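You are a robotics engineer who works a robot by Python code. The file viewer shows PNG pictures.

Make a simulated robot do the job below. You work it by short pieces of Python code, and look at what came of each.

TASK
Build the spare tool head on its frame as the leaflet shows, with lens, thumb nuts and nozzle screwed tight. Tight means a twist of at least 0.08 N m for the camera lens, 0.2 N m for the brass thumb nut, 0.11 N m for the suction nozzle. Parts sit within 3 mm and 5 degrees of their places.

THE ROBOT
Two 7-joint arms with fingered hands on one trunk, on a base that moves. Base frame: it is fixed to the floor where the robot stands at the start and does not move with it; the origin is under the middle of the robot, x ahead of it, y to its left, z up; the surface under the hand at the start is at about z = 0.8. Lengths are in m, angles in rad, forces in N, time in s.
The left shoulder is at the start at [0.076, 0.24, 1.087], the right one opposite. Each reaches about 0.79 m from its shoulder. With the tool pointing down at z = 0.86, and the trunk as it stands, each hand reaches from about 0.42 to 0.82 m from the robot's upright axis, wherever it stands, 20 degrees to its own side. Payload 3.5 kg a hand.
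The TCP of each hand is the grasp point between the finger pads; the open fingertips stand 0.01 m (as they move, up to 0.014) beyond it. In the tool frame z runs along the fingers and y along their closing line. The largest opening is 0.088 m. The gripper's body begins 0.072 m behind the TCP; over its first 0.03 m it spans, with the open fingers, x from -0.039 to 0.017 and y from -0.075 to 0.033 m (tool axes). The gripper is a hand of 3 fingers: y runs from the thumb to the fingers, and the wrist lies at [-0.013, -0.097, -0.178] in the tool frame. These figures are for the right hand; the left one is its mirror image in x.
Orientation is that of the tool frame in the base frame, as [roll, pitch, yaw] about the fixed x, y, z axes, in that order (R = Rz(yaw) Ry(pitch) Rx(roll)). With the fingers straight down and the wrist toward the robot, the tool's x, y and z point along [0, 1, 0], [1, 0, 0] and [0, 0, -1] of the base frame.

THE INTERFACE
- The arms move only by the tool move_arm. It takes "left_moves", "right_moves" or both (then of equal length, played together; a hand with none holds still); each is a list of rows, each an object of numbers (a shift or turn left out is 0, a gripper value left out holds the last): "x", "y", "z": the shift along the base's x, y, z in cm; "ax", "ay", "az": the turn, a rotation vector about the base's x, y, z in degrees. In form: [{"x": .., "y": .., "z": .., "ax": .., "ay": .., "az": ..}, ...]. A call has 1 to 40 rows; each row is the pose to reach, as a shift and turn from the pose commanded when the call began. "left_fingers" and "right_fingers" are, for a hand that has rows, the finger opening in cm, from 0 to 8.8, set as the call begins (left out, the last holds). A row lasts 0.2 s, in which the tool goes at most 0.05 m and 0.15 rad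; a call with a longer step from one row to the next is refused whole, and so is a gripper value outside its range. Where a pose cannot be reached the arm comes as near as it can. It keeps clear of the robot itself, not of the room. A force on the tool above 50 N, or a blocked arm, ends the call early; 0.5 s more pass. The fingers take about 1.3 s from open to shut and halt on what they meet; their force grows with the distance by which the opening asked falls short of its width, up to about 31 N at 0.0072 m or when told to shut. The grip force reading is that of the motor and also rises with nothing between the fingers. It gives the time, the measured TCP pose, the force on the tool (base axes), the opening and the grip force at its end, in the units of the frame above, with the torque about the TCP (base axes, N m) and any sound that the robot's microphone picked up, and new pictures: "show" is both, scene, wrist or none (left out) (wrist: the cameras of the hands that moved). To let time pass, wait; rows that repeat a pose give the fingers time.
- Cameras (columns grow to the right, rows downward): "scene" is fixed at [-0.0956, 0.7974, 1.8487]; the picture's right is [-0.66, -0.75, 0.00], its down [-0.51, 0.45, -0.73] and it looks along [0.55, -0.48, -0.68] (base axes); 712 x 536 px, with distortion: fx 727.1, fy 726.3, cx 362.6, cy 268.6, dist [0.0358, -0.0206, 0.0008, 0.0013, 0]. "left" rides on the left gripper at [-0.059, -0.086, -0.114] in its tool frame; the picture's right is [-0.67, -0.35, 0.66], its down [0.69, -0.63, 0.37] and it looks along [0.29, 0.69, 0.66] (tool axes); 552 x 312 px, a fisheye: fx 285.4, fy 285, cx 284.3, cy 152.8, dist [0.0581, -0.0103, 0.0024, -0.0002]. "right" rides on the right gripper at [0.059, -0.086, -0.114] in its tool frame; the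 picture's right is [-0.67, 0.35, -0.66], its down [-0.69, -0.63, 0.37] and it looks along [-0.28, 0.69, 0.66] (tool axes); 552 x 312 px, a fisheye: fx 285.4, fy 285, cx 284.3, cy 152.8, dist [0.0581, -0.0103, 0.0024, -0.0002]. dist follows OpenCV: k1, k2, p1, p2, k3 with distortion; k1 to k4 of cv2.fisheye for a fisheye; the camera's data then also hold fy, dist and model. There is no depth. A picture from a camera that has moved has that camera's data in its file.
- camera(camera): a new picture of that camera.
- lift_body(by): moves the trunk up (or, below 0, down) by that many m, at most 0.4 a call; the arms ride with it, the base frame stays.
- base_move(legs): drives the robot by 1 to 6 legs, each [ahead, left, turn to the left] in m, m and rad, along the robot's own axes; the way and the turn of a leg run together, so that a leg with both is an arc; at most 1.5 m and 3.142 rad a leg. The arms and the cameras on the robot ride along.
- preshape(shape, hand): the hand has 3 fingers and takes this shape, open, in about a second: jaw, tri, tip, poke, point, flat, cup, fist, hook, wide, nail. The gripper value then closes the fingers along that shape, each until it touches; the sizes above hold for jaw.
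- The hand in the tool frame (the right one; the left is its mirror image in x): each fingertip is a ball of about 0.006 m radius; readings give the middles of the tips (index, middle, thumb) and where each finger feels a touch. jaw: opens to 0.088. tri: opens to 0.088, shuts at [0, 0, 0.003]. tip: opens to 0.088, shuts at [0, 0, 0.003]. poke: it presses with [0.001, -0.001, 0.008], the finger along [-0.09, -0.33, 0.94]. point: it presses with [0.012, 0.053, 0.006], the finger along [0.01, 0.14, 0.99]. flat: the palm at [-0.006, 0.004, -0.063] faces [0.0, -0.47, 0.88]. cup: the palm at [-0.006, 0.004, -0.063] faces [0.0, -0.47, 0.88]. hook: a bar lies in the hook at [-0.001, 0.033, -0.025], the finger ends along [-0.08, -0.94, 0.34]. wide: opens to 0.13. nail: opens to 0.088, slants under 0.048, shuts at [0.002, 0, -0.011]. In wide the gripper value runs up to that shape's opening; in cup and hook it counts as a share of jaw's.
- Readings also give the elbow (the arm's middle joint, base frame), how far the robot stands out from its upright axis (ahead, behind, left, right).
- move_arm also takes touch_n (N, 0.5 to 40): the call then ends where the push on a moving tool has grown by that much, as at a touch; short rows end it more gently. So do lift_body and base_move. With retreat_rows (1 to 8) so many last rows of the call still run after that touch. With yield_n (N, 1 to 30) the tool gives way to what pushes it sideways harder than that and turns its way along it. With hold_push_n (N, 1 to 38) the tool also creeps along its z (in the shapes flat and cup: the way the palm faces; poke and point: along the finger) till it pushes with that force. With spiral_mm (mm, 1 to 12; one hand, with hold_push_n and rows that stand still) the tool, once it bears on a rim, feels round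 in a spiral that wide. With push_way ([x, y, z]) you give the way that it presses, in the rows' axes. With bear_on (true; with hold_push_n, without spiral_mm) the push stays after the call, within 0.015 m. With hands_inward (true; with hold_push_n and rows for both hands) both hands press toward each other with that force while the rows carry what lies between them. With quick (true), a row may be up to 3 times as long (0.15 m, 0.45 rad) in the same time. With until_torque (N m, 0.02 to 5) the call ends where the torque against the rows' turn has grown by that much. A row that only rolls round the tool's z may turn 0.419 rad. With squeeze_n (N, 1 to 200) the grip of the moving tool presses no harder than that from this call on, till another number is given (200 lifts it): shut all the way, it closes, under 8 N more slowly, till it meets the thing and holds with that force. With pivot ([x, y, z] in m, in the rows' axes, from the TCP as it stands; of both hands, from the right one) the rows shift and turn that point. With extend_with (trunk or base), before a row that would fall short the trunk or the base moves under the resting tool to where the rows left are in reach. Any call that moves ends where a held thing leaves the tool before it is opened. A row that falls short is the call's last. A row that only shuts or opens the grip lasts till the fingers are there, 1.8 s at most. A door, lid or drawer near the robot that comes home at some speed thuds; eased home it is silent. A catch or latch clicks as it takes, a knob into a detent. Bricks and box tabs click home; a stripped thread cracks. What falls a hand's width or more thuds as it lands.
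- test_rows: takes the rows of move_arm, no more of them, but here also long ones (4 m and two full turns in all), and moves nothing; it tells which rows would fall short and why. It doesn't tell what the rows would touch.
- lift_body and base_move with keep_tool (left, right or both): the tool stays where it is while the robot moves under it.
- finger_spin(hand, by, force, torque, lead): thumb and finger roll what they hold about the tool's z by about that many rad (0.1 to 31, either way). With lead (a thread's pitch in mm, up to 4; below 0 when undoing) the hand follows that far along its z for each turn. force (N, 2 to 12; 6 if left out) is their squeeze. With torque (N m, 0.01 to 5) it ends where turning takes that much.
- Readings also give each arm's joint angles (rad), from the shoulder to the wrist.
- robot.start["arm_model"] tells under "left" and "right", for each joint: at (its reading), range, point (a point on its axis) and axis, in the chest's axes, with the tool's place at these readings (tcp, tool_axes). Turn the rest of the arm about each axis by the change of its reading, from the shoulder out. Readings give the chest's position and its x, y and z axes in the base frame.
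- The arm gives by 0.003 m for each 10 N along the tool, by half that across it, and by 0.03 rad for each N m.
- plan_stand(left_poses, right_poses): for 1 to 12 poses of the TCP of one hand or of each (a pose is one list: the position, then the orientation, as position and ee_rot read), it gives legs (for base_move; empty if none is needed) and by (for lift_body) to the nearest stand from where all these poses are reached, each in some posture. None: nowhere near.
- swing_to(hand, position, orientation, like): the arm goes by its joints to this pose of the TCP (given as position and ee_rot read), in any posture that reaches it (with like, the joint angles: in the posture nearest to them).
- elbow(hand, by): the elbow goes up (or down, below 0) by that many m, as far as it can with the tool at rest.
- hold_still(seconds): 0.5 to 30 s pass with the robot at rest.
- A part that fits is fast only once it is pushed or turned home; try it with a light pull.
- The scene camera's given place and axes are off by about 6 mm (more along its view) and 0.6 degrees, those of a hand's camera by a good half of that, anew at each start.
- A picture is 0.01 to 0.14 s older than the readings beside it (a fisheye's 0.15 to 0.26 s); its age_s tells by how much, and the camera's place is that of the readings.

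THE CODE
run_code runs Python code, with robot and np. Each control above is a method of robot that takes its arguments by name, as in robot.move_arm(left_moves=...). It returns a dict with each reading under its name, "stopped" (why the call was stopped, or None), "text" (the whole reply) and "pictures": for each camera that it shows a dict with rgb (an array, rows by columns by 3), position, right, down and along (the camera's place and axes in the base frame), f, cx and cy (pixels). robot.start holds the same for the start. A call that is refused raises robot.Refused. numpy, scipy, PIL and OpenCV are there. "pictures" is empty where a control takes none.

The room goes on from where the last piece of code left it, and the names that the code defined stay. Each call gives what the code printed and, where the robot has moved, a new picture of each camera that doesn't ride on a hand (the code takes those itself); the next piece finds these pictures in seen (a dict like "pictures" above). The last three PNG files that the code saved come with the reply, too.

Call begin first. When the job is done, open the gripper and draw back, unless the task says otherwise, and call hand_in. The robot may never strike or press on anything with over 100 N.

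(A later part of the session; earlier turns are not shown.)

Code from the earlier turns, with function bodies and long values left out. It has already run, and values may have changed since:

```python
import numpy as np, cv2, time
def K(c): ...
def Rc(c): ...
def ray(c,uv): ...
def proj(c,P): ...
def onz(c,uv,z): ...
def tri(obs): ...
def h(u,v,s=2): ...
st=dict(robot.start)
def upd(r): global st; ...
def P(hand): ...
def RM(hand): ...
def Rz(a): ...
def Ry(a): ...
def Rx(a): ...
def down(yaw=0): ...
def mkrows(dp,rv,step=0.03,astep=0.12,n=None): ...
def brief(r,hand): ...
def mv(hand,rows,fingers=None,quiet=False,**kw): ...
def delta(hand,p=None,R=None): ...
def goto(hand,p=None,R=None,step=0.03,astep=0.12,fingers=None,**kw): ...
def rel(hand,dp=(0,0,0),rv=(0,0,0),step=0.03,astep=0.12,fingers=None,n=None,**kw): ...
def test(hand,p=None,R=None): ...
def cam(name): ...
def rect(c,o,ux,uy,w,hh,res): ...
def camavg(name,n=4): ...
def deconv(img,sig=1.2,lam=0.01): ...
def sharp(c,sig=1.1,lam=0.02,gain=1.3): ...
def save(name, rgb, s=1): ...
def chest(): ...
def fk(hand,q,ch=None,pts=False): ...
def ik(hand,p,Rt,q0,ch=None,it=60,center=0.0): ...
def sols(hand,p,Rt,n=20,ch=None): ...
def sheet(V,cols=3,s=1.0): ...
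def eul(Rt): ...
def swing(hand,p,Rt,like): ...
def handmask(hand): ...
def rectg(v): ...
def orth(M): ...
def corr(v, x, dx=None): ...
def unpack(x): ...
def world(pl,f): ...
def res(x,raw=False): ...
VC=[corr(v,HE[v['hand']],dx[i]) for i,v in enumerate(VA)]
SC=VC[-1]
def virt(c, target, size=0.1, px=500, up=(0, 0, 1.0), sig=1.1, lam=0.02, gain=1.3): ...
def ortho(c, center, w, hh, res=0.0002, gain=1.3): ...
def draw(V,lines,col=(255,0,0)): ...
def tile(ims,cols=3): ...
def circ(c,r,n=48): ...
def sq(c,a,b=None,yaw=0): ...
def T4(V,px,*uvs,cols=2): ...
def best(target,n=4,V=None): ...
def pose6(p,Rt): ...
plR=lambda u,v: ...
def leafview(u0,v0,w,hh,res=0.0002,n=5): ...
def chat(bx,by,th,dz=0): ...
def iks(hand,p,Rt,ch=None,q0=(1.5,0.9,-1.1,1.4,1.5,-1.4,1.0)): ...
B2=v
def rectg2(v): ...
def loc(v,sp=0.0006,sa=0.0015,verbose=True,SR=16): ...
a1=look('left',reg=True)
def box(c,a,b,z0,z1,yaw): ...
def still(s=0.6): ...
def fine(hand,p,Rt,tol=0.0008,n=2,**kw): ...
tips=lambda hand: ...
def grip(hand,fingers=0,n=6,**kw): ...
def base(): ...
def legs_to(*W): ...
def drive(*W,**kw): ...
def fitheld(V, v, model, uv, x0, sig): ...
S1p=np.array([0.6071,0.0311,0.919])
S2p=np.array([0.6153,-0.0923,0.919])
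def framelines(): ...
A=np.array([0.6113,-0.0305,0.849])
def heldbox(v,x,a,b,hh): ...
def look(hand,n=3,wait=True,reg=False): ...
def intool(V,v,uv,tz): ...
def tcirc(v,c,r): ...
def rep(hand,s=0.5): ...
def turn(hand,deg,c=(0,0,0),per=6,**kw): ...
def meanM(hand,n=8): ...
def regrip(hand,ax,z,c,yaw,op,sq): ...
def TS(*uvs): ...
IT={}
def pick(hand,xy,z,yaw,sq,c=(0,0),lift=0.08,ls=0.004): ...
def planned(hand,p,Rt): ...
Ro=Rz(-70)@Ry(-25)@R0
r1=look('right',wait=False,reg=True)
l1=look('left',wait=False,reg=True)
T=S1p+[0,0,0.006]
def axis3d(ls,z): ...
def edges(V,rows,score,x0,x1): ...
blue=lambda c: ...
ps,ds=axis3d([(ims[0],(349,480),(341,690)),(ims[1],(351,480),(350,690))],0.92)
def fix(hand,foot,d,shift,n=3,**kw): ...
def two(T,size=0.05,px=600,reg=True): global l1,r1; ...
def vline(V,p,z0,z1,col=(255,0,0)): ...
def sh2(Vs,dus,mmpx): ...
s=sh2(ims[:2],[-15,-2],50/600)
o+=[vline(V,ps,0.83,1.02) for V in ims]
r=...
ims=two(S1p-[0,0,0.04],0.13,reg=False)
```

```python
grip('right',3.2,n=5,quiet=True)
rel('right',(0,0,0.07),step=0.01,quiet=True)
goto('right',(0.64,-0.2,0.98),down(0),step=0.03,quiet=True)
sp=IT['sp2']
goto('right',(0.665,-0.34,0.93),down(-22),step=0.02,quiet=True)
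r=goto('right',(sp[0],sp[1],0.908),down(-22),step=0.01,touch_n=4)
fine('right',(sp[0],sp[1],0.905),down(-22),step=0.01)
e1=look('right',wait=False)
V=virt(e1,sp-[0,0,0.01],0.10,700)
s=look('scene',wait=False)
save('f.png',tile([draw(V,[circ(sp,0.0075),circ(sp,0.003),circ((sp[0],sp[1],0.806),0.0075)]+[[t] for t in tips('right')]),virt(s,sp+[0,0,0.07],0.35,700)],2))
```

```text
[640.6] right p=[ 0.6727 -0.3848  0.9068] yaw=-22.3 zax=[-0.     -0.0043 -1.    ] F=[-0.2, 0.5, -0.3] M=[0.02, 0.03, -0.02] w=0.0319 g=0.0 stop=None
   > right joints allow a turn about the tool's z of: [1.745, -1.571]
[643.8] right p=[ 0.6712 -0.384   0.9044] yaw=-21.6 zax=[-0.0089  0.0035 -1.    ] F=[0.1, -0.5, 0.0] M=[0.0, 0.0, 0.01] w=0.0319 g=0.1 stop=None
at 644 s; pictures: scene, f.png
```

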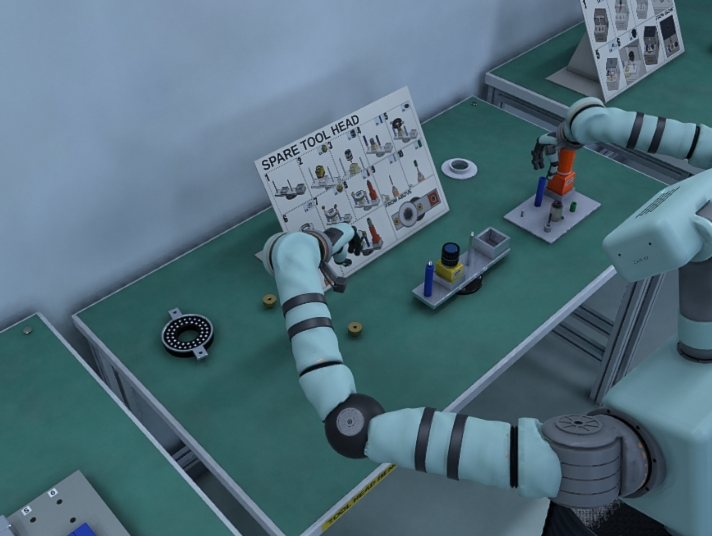

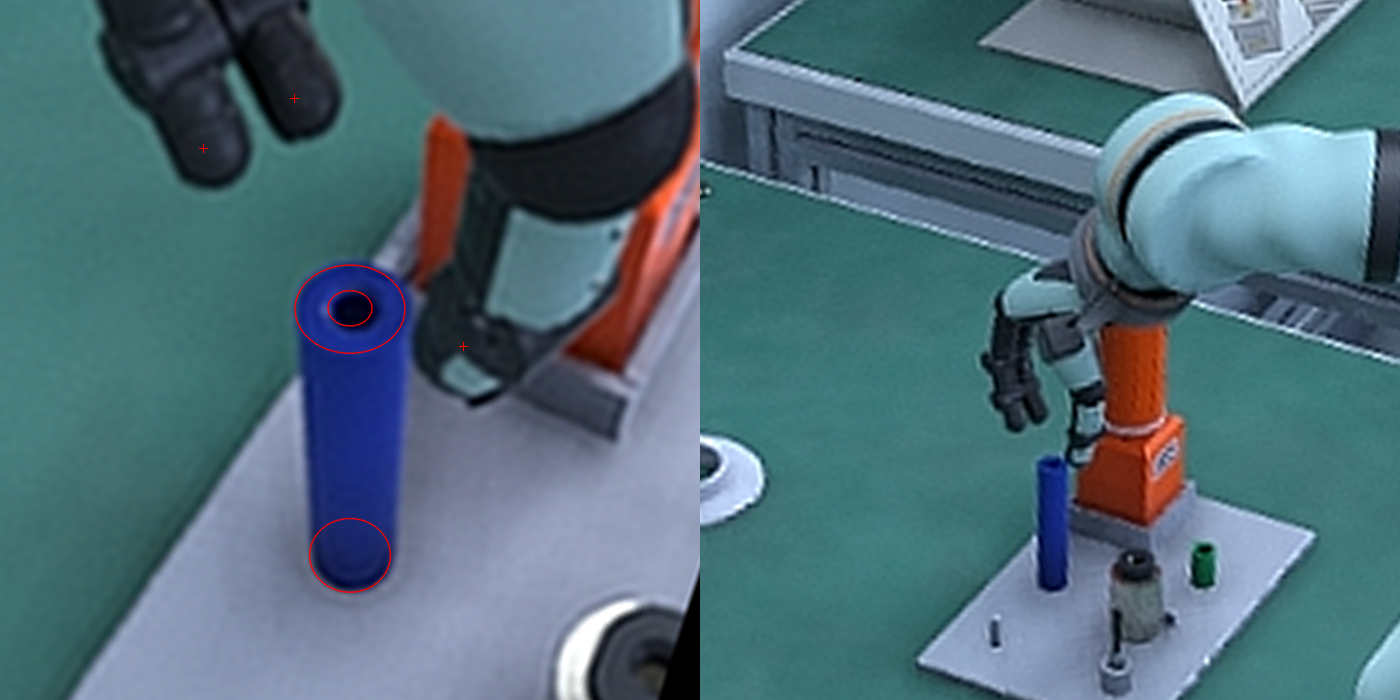

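```python
g=pick('right',sp+[0.0003,-0.0003,0],0.872,-22,10)
if g is not None:
    r=rel('right',(0,0,0.04),step=0.004,touch_n=5)
    goto('right',(0.665,-0.32,0.96),down(-10),step=0.02,quiet=True)
    goto('right',(0.63,-0.2,1.01),down(15),step=0.02,quiet=True)
    goto('left',(0.70,0.08,0.985),Ro,step=0.02,quiet=True)
    goto('right',(0.616,-0.092,1.005),down(20),step=0.02,quiet=True)
    fine('right',(0.6155,-0.0923,0.995),down(20),step=0.01)
    T=S2p+[0,0,0.006]
    ims=two(T); ims+=[virt(r1,T+[0,0,0.035],0.11,600),virt(l1,T+[0,0,0.035],0.11,600)]
    save('f.png',tile([vline(V,S2p,0.83,1.02) for V in ims],2))
```

```text
right p=[ 0.6717 -0.3863  0.8701] yaw=-22.2 tilt=[ 0.0078 -0.001 ] F=[0.0, 0.4, 0.9] Fm=[0.38, -0.35, 0.1] M=[-0.02, 0.01, 0.01] w=0.0095 g=10.0
  touch [[0.0044, 0.0035, 0.0026], [-0.0061, 0.0069, 0.0028], [-0.0006, -0.0081, 0.002]]
[653.0] right p=[ 0.6706 -0.3858  0.9091] yaw=-22.2 zax=[ 0.0059 -0.0003 -1.    ] F=[0.1, -0.3, -0.8] M=[-0.02, 0.01, 0.01] w=0.0088 g=9.8 stop=None
   > right_touch: [[0.0038, 0.0029, 0.0028], [-0.006, 0.0071, 0.0035], [-0.0011, -0.0077, 0.0018]]
   > right joints allow a turn about the tool's z of: [1.745, -1.745]
[662.7] right p=[ 0.6159 -0.0918  0.9949] yaw=20.0 zax=[-0.0022  0.0013 -1.    ] F=[0.0, -0.1, -0.9] M=[0.0, -0.02, 0.0] w=0.0087 g=10.2 stop=None
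   > right_touch: [[0.0023, 0.0031, 0.0026], [-0.0074, 0.0072, 0.0031], [-0.0006, -0.0071, 0.0018]]
loc n 57 d mm/mrad [ 0.3 -0.6 -0.2 -0.   0.6 -0.8] rms 0.057999999999999996
loc n 21 d mm/mrad [ 0.1 -0.5  0.3 -0.2 -0.2 -0.7] rms 0.10600000000000001
at 663 s; pictures: scene, f.png
```

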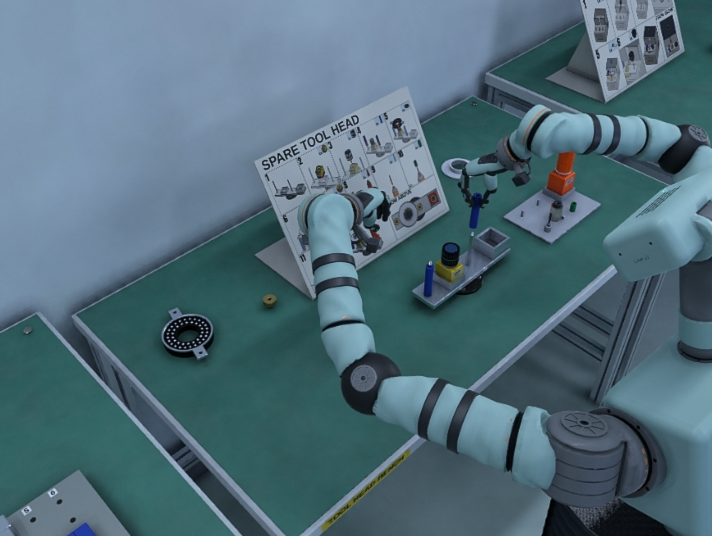

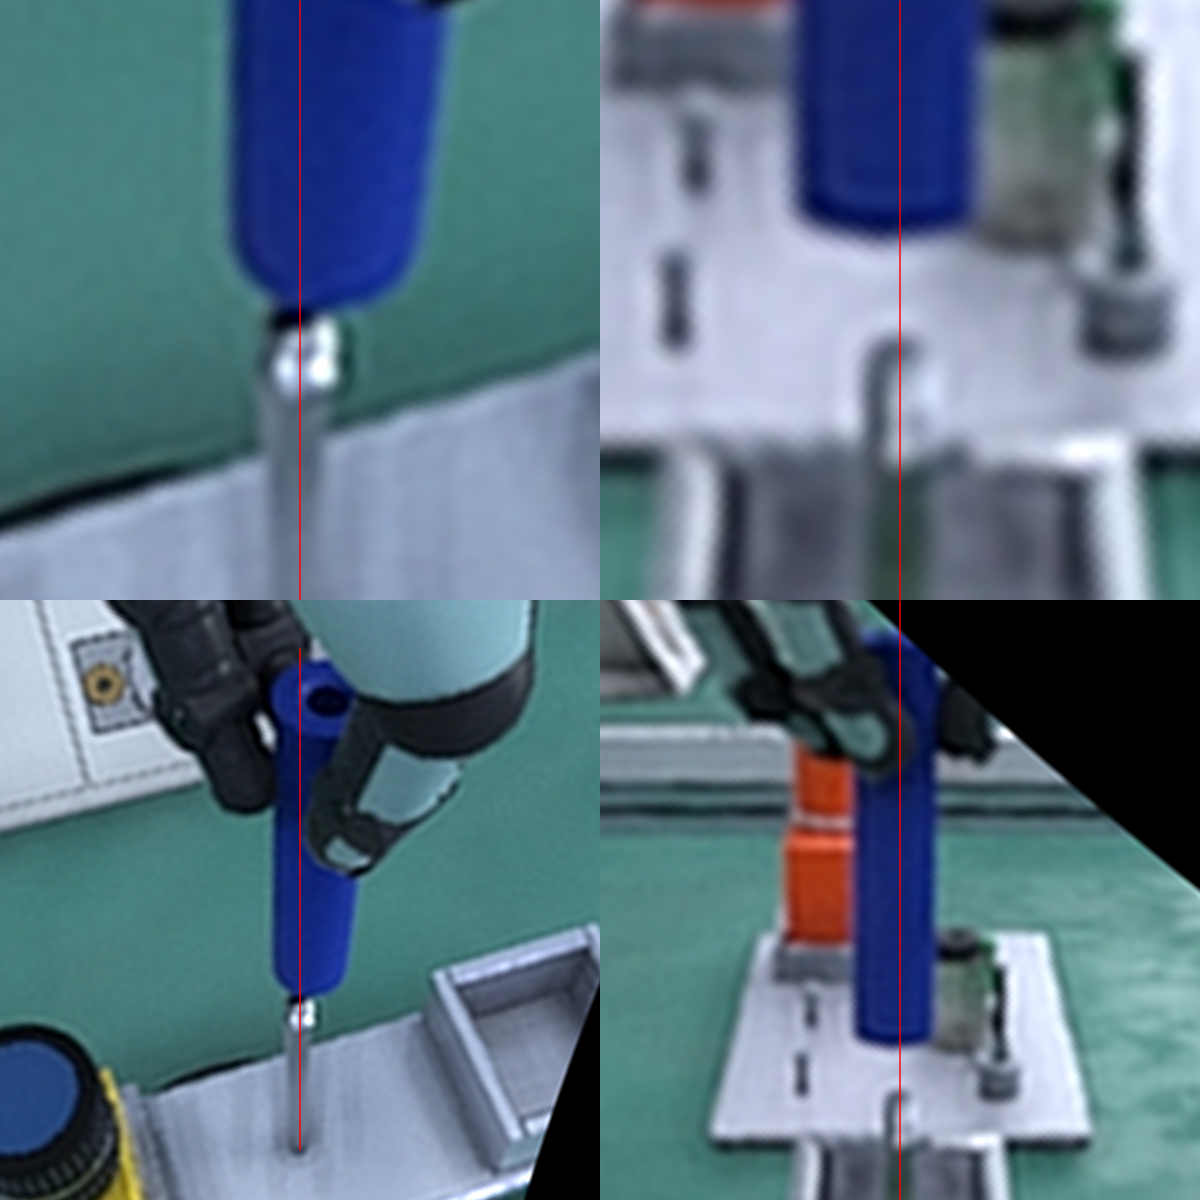

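```python
p,d=axis3d([(ims[2],(321,99),(311,365)),(ims[3],(297,170),(294,430))],0.931); print(p,d)
s=sh2(ims[:2],[-27,11],50/600); print(s)
fix('right',p,d,s+[0,0,-0.005]); rep('right',0.8)
ims=two(T); ims+=[virt(r1,T+[0,0,0.035],0.11,600),virt(l1,T+[0,0,0.035],0.11,600)]
save('f.png',tile([vline(V,S2p,0.83,1.02) for V in ims],2))
```

```text
[ 0.6166 -0.0951  0.931 ] [-0.0113 -0.0064  0.9999]
[-0.0011  0.0026  0.    ]
  right p=[ 0.6163 -0.0886  0.9891] yaw=20.1 tilt=[-0.0089 -0.0065] F=[-0.1, 0.2, -1.0] Fm=[0.09, 0.37, -0.53] M=[0.0, 0.04, -0.02] w=0.0087 g=10.1
loc n 59 d mm/mrad [-0.6 -0.8 -0.3  1.   0.9 -0.8] rms 0.06999999999999999
loc n 21 d mm/mrad [ 0.1 -0.5  0.3 -0.2 -0.1 -0.8] rms 0.10800000000000001
at 666 s; pictures: scene, f.png
```

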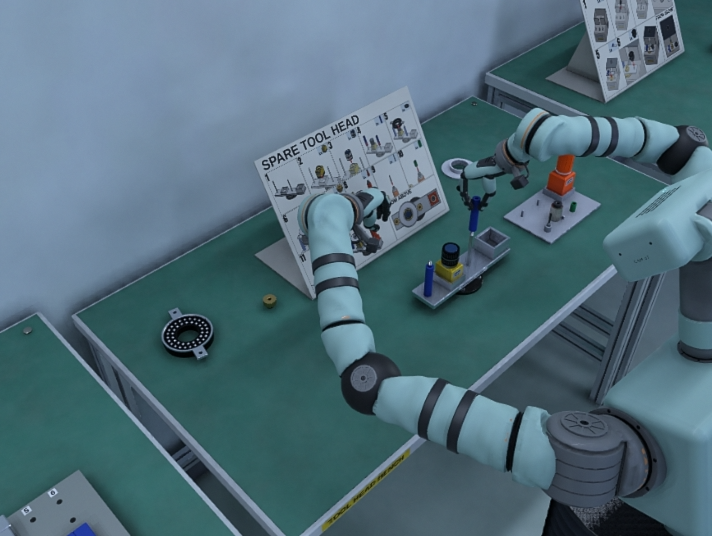

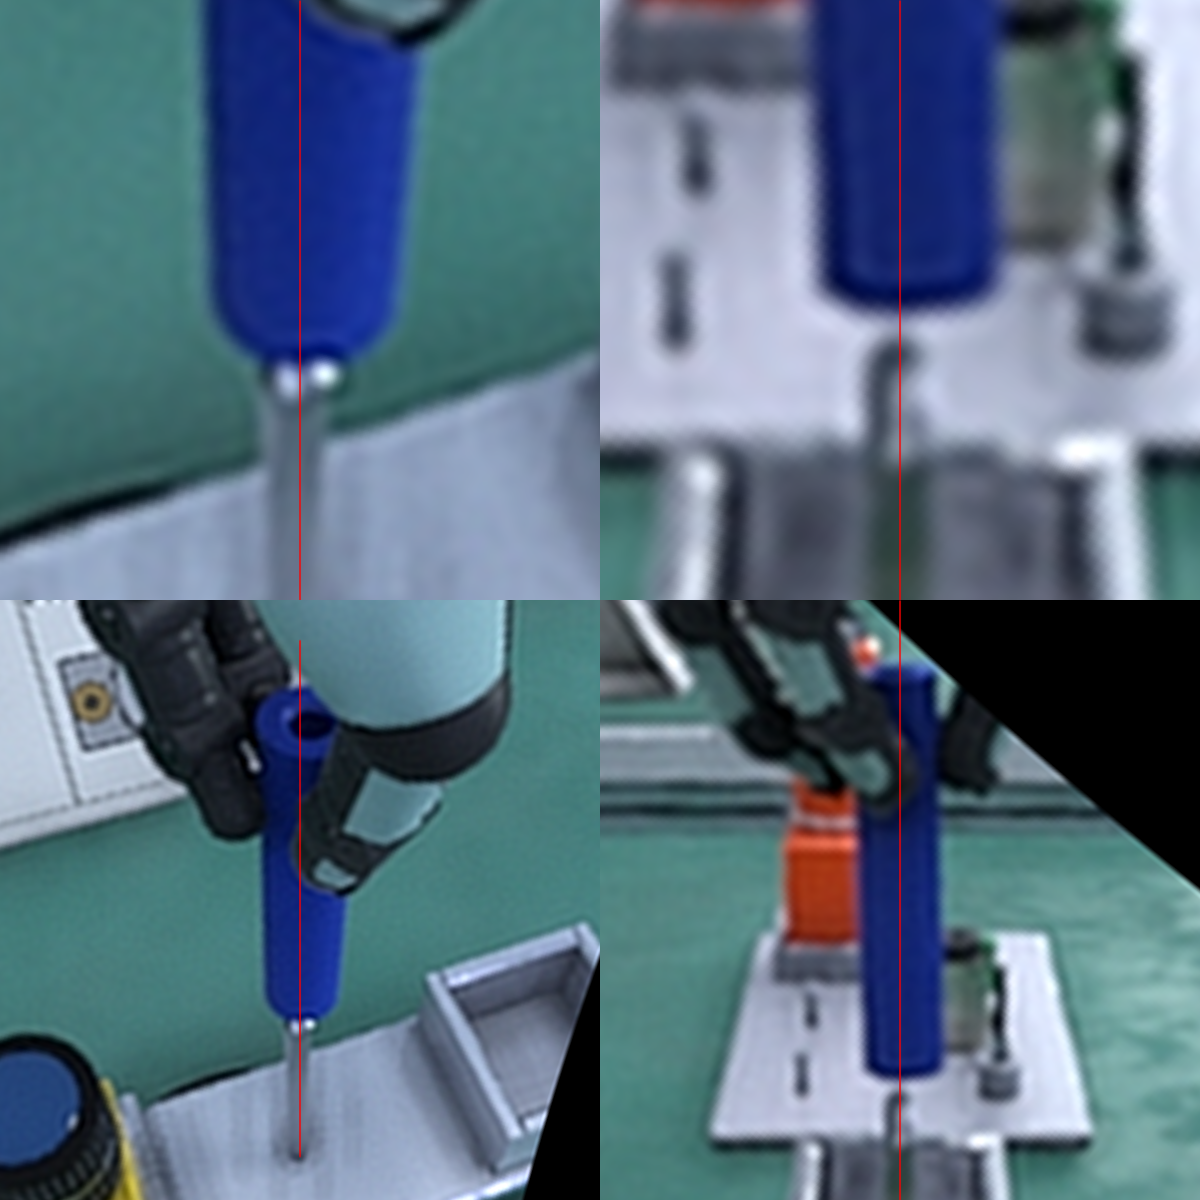

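```python
s=sh2(ims[:2],[-8,-9],50/600); print(s)
rel('right',s,n=2,quiet=True); rep('right')
r=rel('right',(0,0,-0.018),step=0.001,touch_n=2); rep('right')
ims=two(T,reg=False)
save('f.png',tile([vline(V,S2p,0.83,1.02) for V in ims],2))
```

```text
[0.0007 0.0005 0.    ]
  right p=[ 0.6176 -0.0881  0.9875] yaw=20.1 tilt=[-0.0089 -0.0065] F=[0.3, 1.3, -0.5] Fm=[0.15, -0.16, -0.11] M=[0.0, -0.03, 0.0] w=0.009 g=10.3
[671.1] right p=[ 0.6172 -0.0874  0.9712] yaw=20.1 zax=[-0.0089 -0.0065 -0.9999] F=[-0.2, 0.3, -0.8] M=[0.01, 0.02, -0.01] w=0.0091 g=9.5 stop=None
   > right_touch: [[0.0033, 0.0028, 0.0031], [-0.0064, 0.0074, 0.0029], [-0.0006, -0.0067, 0.0014]]
   > right joints allow a turn about the tool's z of: [1.745, -1.745]
  right p=[ 0.6172 -0.0875  0.9714] yaw=20.1 tilt=[-0.0089 -0.0065] F=[0.5, -0.8, -0.5] Fm=[0.11, 0.01, -0.89] M=[0.01, 0.01, 0.01] w=0.0091 g=10.1
at 672 s; pictures: scene, f.png
```

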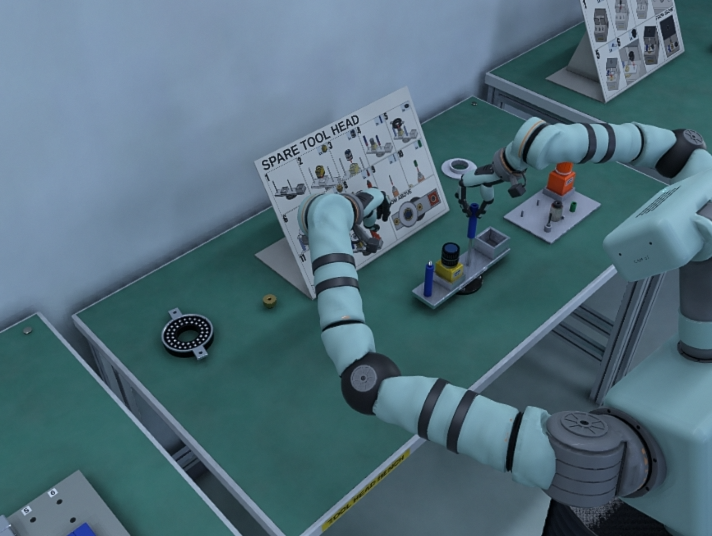

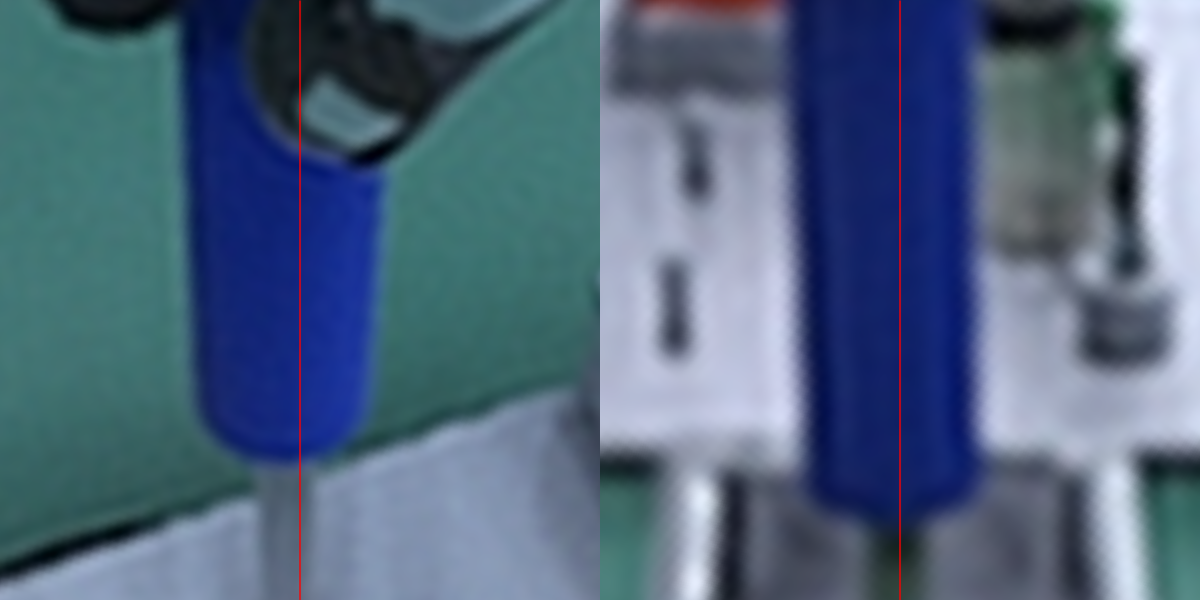

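```python
rel('right',(-0.0007,-0.0005,-0.005),n=3,quiet=True)
r=rel('right',(0,0,-0.06),step=0.003,touch_n=4); rep('right')
if not r['stopped']:
    r=rel('right',(0,0,-0.018),step=0.001,touch_n=4); rep('right')
if P('right')[2]<0.899:
    grip('right',3.2,n=5,quiet=True)
    rel('right',(0,0,0.07),step=0.01,quiet=True)
    goto('right',(0.52,-0.15,0.98),Ry(-15)@down(0),quiet=True)
    ims=two(A+[0,0,0.03],0.2,800)
    save('f.png',tile(ims,2))
```

```text
[676.2] right p=[ 0.6165 -0.0875  0.9308] yaw=20.1 zax=[-0.0089 -0.0065 -0.9999] F=[-3.0, 1.7, -0.7] M=[-0.01, 0.02, -0.04] w=0.0081 g=9.7 stop=stopped in row 13 (right hand): the force on the tool changed by as much as was asked; the commanded pose now lies on the row's line, as far along as the tool got
   > right_touch: [[0.003, 0.0029, 0.003], [-0.007, 0.0072, 0.0027], [-0.0013, -0.0078, 0.0019]]
   > right joints allow a turn about the tool's z of: [1.745, -1.745]
   > stopped in row 13 (right hand): the force on the tool changed by as much as was asked; the commanded pose now lies on the row's line, as far along as the tool got
  right p=[ 0.6165 -0.0874  0.9306] yaw=20.1 tilt=[-0.0089 -0.0065] F=[-2.8, 2.0, -1.4] Fm=[-2.64, 1.81, -1.24] M=[0.0, 0.0, -0.02] w=0.0089 g=9.6
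at 677 s; pictures: scene
```

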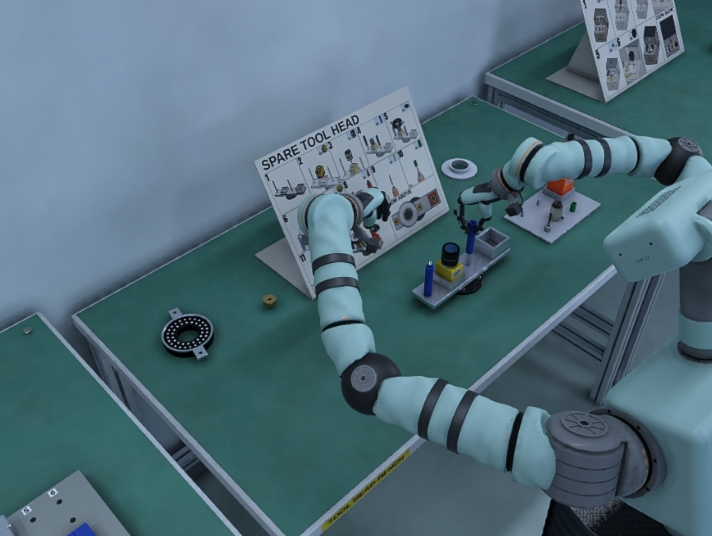

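```python
def slide(hand,zend,tn=4,k=0.0002,maxit=8,step=0.002):
    for i in range(maxit):
        r=still(0.6); Fm=np.array(r[hand+'_mean force'])
        if np.hypot(*Fm[:2])>1.2: rel(hand,(Fm[0]*k,Fm[1]*k,0),quiet=True)
        dz=zend-P(hand)[2]
        if dz>-0.001: break
        z0=P(hand)[2]
        r=rel(hand,(0,0,dz),step=max(step,-dz/39),touch_n=tn,quiet=True); r2=rep(hand)
        if not r['stopped'] or (z0-P(hand)[2]<0.0012 and np.hypot(*r2[hand+'_mean force'][:2])<2): break
slide('right',0.890)
```

```text
right p=[ 0.616  -0.0882  0.9102] yaw=20.1 tilt=[-0.0077 -0.0039] F=[-1.3, 4.2, -1.4] Fm=[-2.45, 2.5, -0.71] M=[0.02, -0.04, 0.01] w=0.0109 g=9.8
  right p=[ 0.6147 -0.0875  0.8934] yaw=19.9 tilt=[-0.0074 -0.0048] F=[-0.1, 2.9, 1.6] Fm=[-0.3, 3.43, 1.83] M=[-0.01, -0.04, 0.01] w=0.0092 g=10.2
at 685 s; pictures: scene
```

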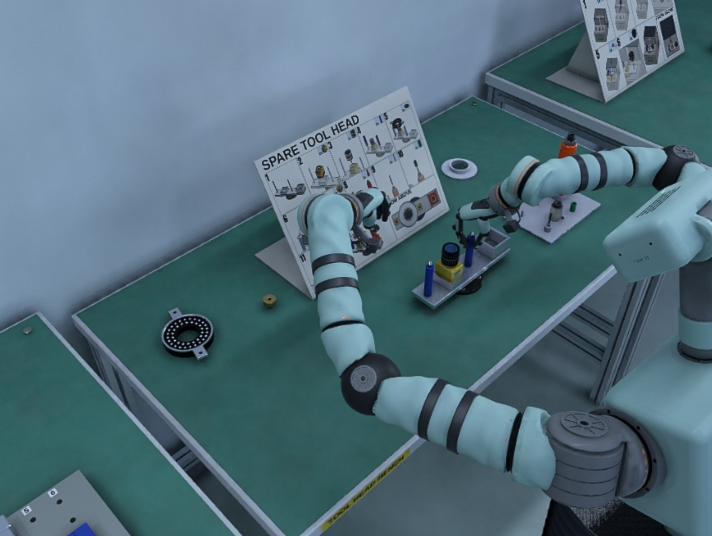

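```python
grip('right',3.2,n=5,quiet=True)
rel('right',(0,0,0.07),step=0.01,quiet=True)
goto('right',(0.52,-0.15,0.98),Ry(-15)@down(0),quiet=True)
ims=two(A+[0,0,0.03],0.2,800)
sl=[circ((q[0],q[1],z),0.0075) for q in (S1p,S2p) for z in (0.8314,0.9075)]
save('f.png',tile([draw(V,sl) for V in ims],2))
```

```text
loc n 65 d mm/mrad [-1.  -0.4 -0.1  0.9  0.3 -0.9] rms 0.066
loc n 21 d mm/mrad [-0.  -0.8  0.4 -0.5  0.  -0.8] rms 0.11599999999999999
at 691 s; pictures: scene, f.png
```

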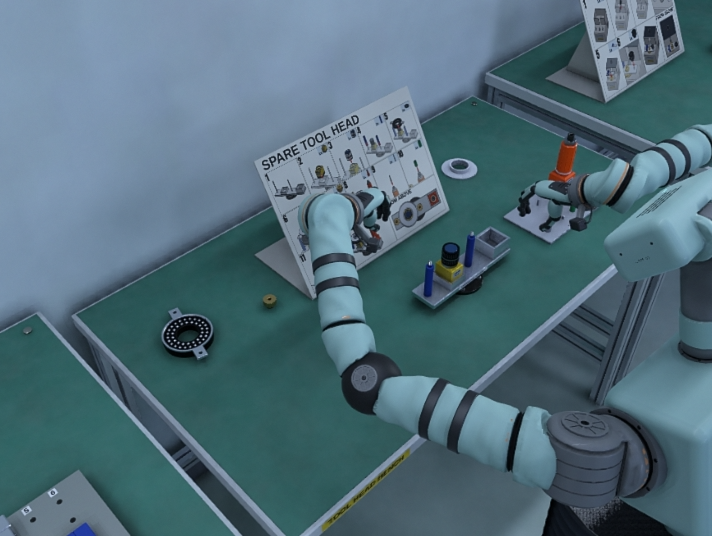

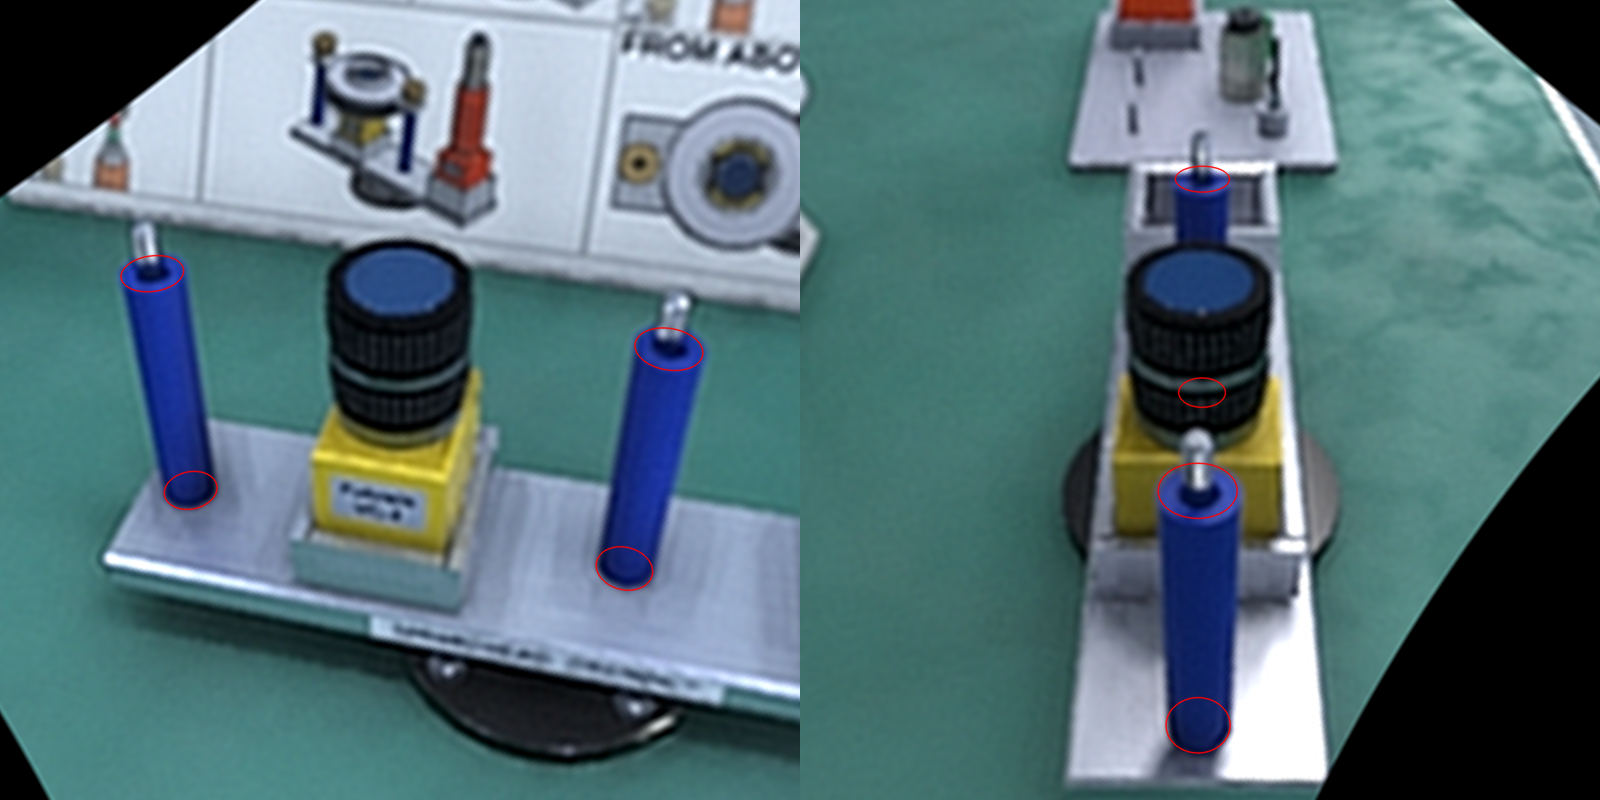

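```python
tg=np.array([0.845,0.44,0.82])
vs=[a1,VC[20],B2,VC[21],VC[32],SC]
ims=[virt(v,tg,0.17,560) for v in vs]
save('f.png',tile(ims,3))
VC2=VC
save('lf.png',np.hstack([leafview(0.325,0.025,0.085,0.095,0.00012,3),leafview(0.01,0.12,0.085,0.095,0.00012,3)]))
```

```text
at 691 s; pictures: f.png, lf.png
```

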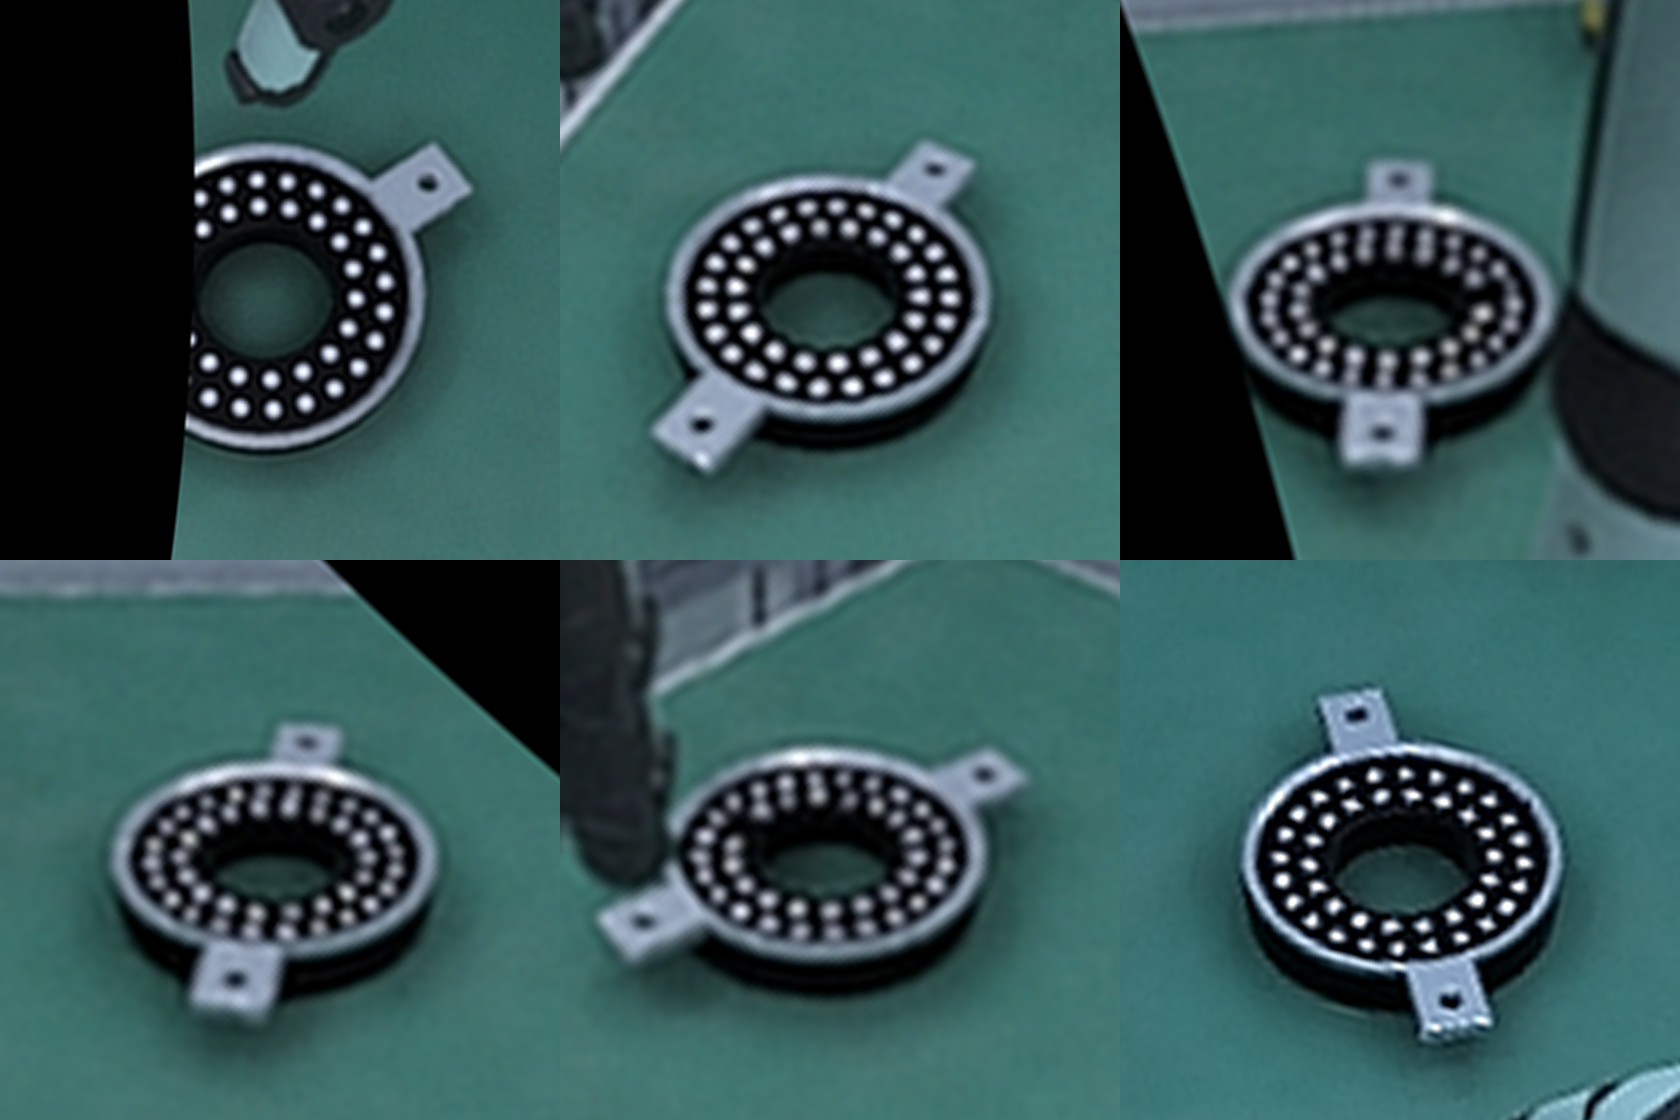

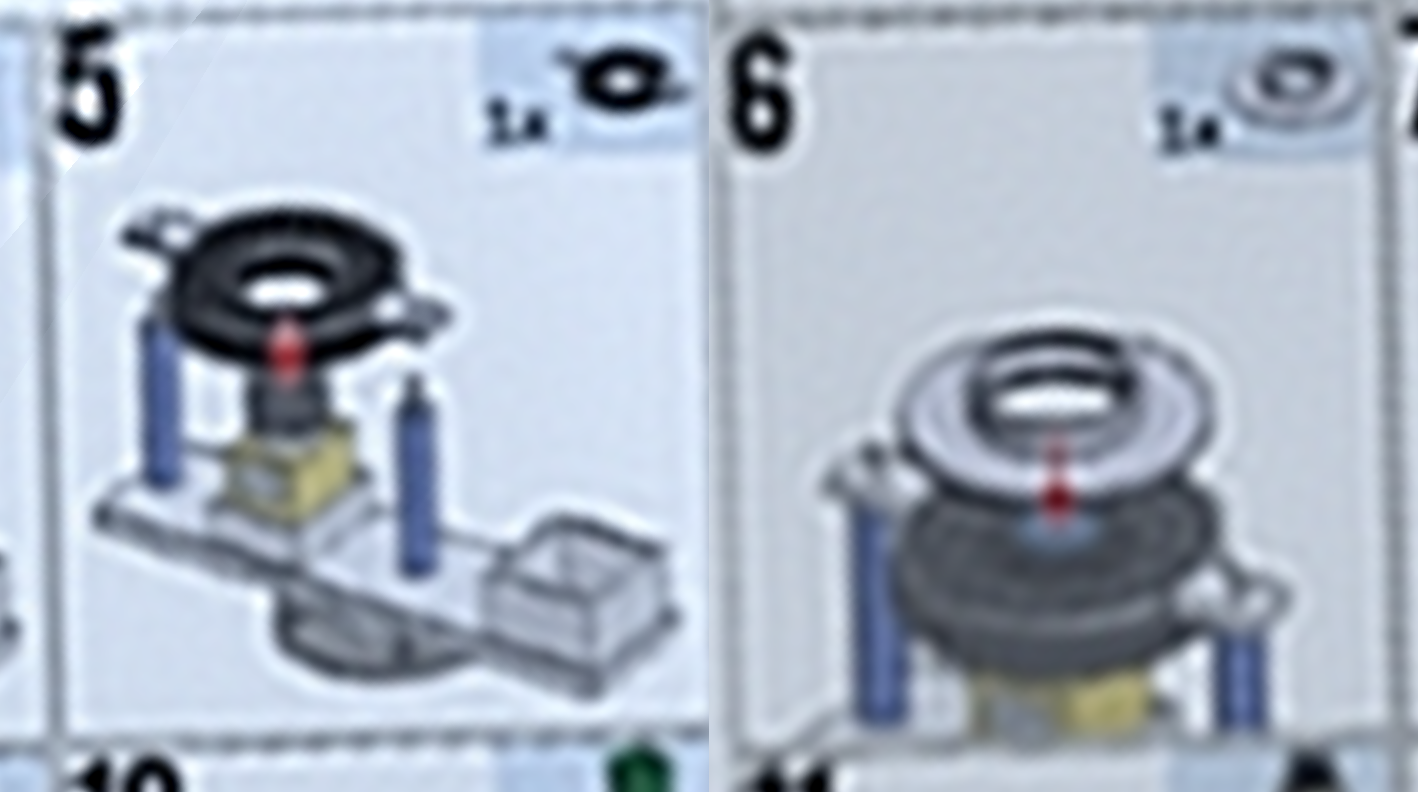

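```python
H1,e=T4(ims,560,(429,183),(934,169),(1400,179),(306,742),(986,775),(1356,715),cols=3); print(H1,e)
H2,e=T4(ims,560,(703,424),(1383,433),(235,978),(643,920),(1450,1000),cols=3); print(H2,e)
RC=(H1+H2)/2; RY=np.degrees(np.arctan2(*(H1-H2)[[1,0]])); print(RC,RY,np.linalg.norm(H1-H2))
save('f.png',tile([draw(V,[circ(RC,0.048),circ(RC,0.021),circ((RC[0],RC[1],0.801),0.048)]) for V in (ims[0],ims[1],ims[4],ims[5])],2))
cp,cR=chest()
for b in [(0.08,0.12,0),(0.08,0.15,-10),(0.1,0.2,-10),(0.05,0.1,-15)]:
    for yaw in (45,-45): print(b,yaw,iks('left',[RC[0],RC[1],0.815],down(RY+yaw),chat(*b)))
```

```text
[0.9021 0.4339 0.8193] [0.7 1.1 1.4 0.4 0.2 0.9]
[0.7785 0.4496 0.8197] [1.2 1.7 0.5 0.7 0.5]
[0.8403 0.4418 0.8195] -7.276742059270501 0.12459776285588224
(0.08, 0.12, 0) 45 (array([ 1.58,  0.88, -1.02,  0.97,  1.3 , -1.57,  1.6 ]), np.float64(0.0), np.float64(0.94), array([0.48, 0.48, 0.98]))
(0.08, 0.12, 0) -45 (array([ 1.58,  0.7 , -0.12,  0.35,  1.59, -1.68, -0.62]), np.float64(0.0169), np.float64(0.32), array([0.5 , 0.45, 0.98]))
(0.08, 0.15, -10) 45 (array([ 1.48,  1.19, -1.07,  1.26,  1.4 , -1.61,  1.79]), np.float64(0.0), np.float64(1.22), array([0.5 , 0.52, 1.  ]))
(0.08, 0.15, -10) -45 (array([ 1.3 ,  0.93, -0.13,  0.71,  1.8 , -1.73, -0.41]), np.float64(0.0), np.float64(0.68), array([0.51, 0.49, 0.94]))
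(0.1, 0.2, -10) 45 (array([ 1.54,  1.17, -1.15,  1.4 ,  1.45, -1.71,  1.99]), np.float64(0.0), np.float64(1.02), array([0.53, 0.56, 1.01]))
(0.1, 0.2, -10) -45 (array([ 1.19,  0.99, -0.29,  1.04,  1.88, -1.61, -0.21]), np.float64(0.0), np.float64(0.98), array([0.51, 0.56, 0.93]))
(0.05, 0.1, -15) 45 (array([ 1.37,  1.3 , -0.97,  1.1 ,  1.39, -1.46,  1.55]), np.float64(0.0), np.float64(1.06), array([0.48, 0.47, 1.  ]))
(0.05, 0.1, -15) -45 (array([ 1.57,  1.02,  0.08,  0.05,  1.49, -1.69, -0.86]), np.float64(0.0163), np.float64(0.02), array([0.52, 0.4 , 1.02]))
at 691 s; pictures: f.png
```

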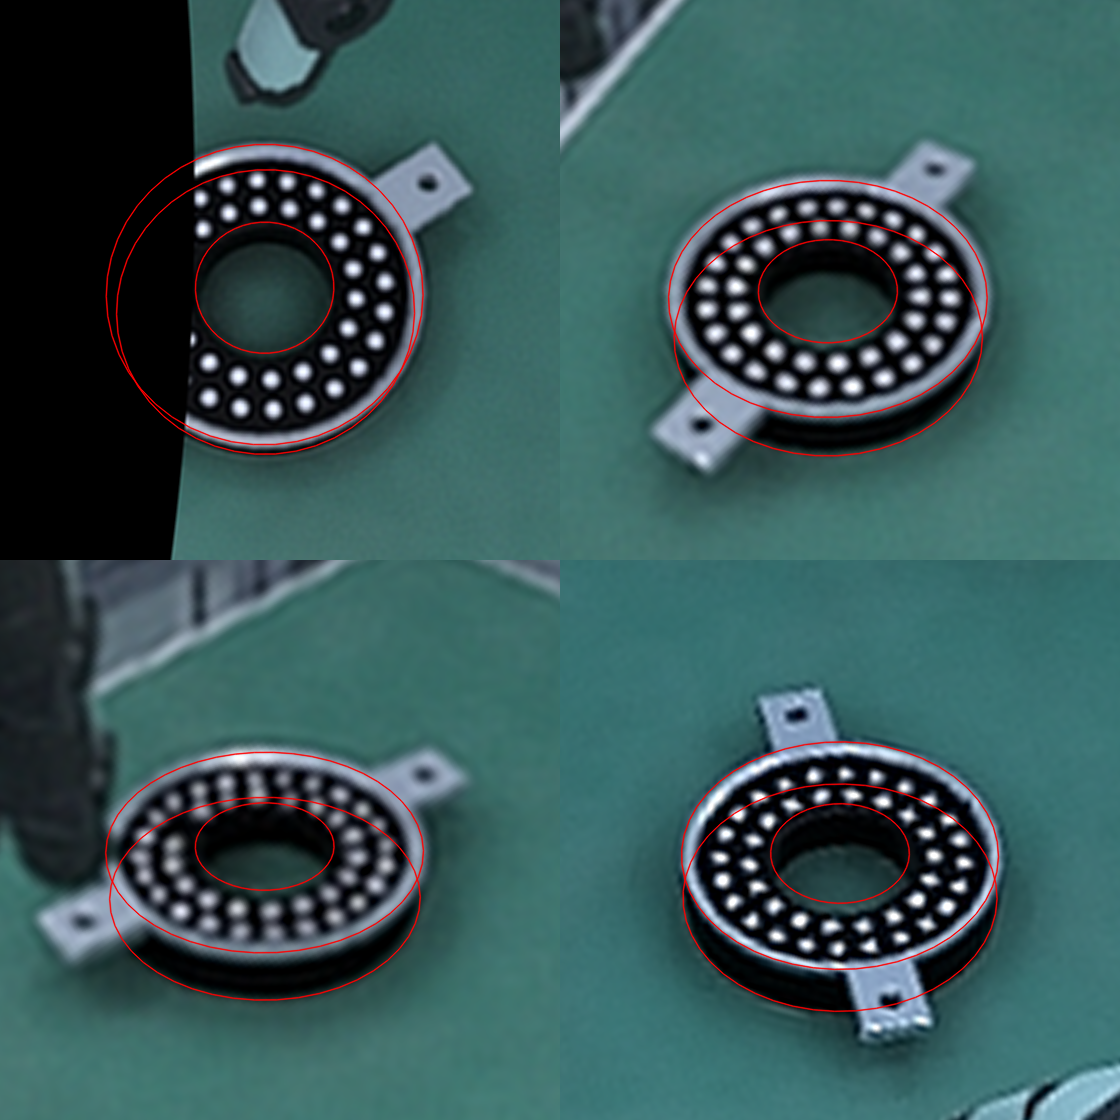

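```python
goto('right',(0.50,-0.28,1.08),down(0),quiet=True)
goto('left',(0.62,0.25,1.02),down(-10),quiet=True)
goto('left',(0.60,0.33,1.0),down(20))
drive((0.0,0.15,-10),(0.08,0.15,-10))
upd(robot.preshape(shape='wide',hand='left'))
for w in (11.5,9.0):
    grip('left',w,n=6,squeeze_n=200,quiet=True); still(); print(st['left_gripper_width'],st['left_fingertips'])
grip('left',11.8,n=5,quiet=True)
```

```text
[697.3] left p=[0.599  0.3293 0.9983] yaw=19.8 zax=[-0.0015 -0.0005 -1.    ] F=[0.9, 0.7, 0.0] M=[0.0, 0.01, 0.0] w=0.0117 g=0.0 stop=None
   > left joints allow a turn about the tool's z of: [1.745, -1.571]
base [ 0.0756  0.1522 -0.169 ] stop None L [0.7301 0.3725 0.9985] R [ 0.5261 -0.2098  1.079 ] out [0.642, 0.246, 0.55, 0.559]
0.1148 [[-0.0045, 0.0621, -0.0059], [0.0092, 0.0629, -0.0056], [-0.0004, -0.0633, -0.0071]]
0.0889 [[-0.0048, 0.0497, 0.0016], [0.009, 0.0508, 0.0031], [-0.0002, -0.0515, 0.0011]]
at 710 s; pictures: scene
```

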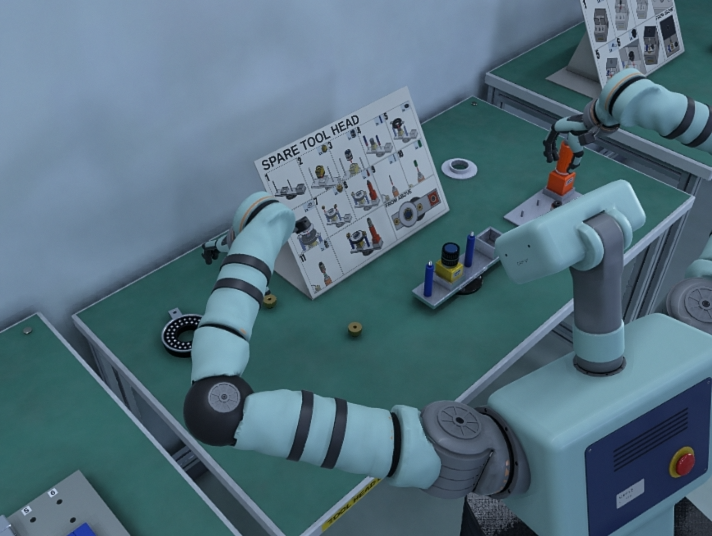

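```python
py=RY+50; Rt=down(py); c=np.array([0.001,-0.001,0])
p=RC-Rt@c
goto('left',(p[0],p[1],0.90),Rt,step=0.025,quiet=True)
fine('left',(p[0],p[1],0.85),Rt,step=0.012)
g1=look('left',wait=False)
V=virt(g1,RC,0.2,800)
save('f.png',draw(V,[circ(RC,0.048),[H1],[H2]]+[[t] for t in tips('left')])['rgb'])
print(st['left_joint angles'],st['left_elbow'])
```

```text
[716.4] left p=[0.8404 0.4405 0.8492] yaw=42.8 zax=[ 0.0002 -0.0025 -1.    ] F=[-0.5, 0.4, -1.1] M=[-0.03, 0.02, 0.02] w=0.1179 g=0.1 stop=None
[1.663, 1.223, -1.255, 1.264, 1.539, -1.686, 1.909] [0.5004, 0.5188, 1.036]
at 716 s; pictures: scene, f.png
```

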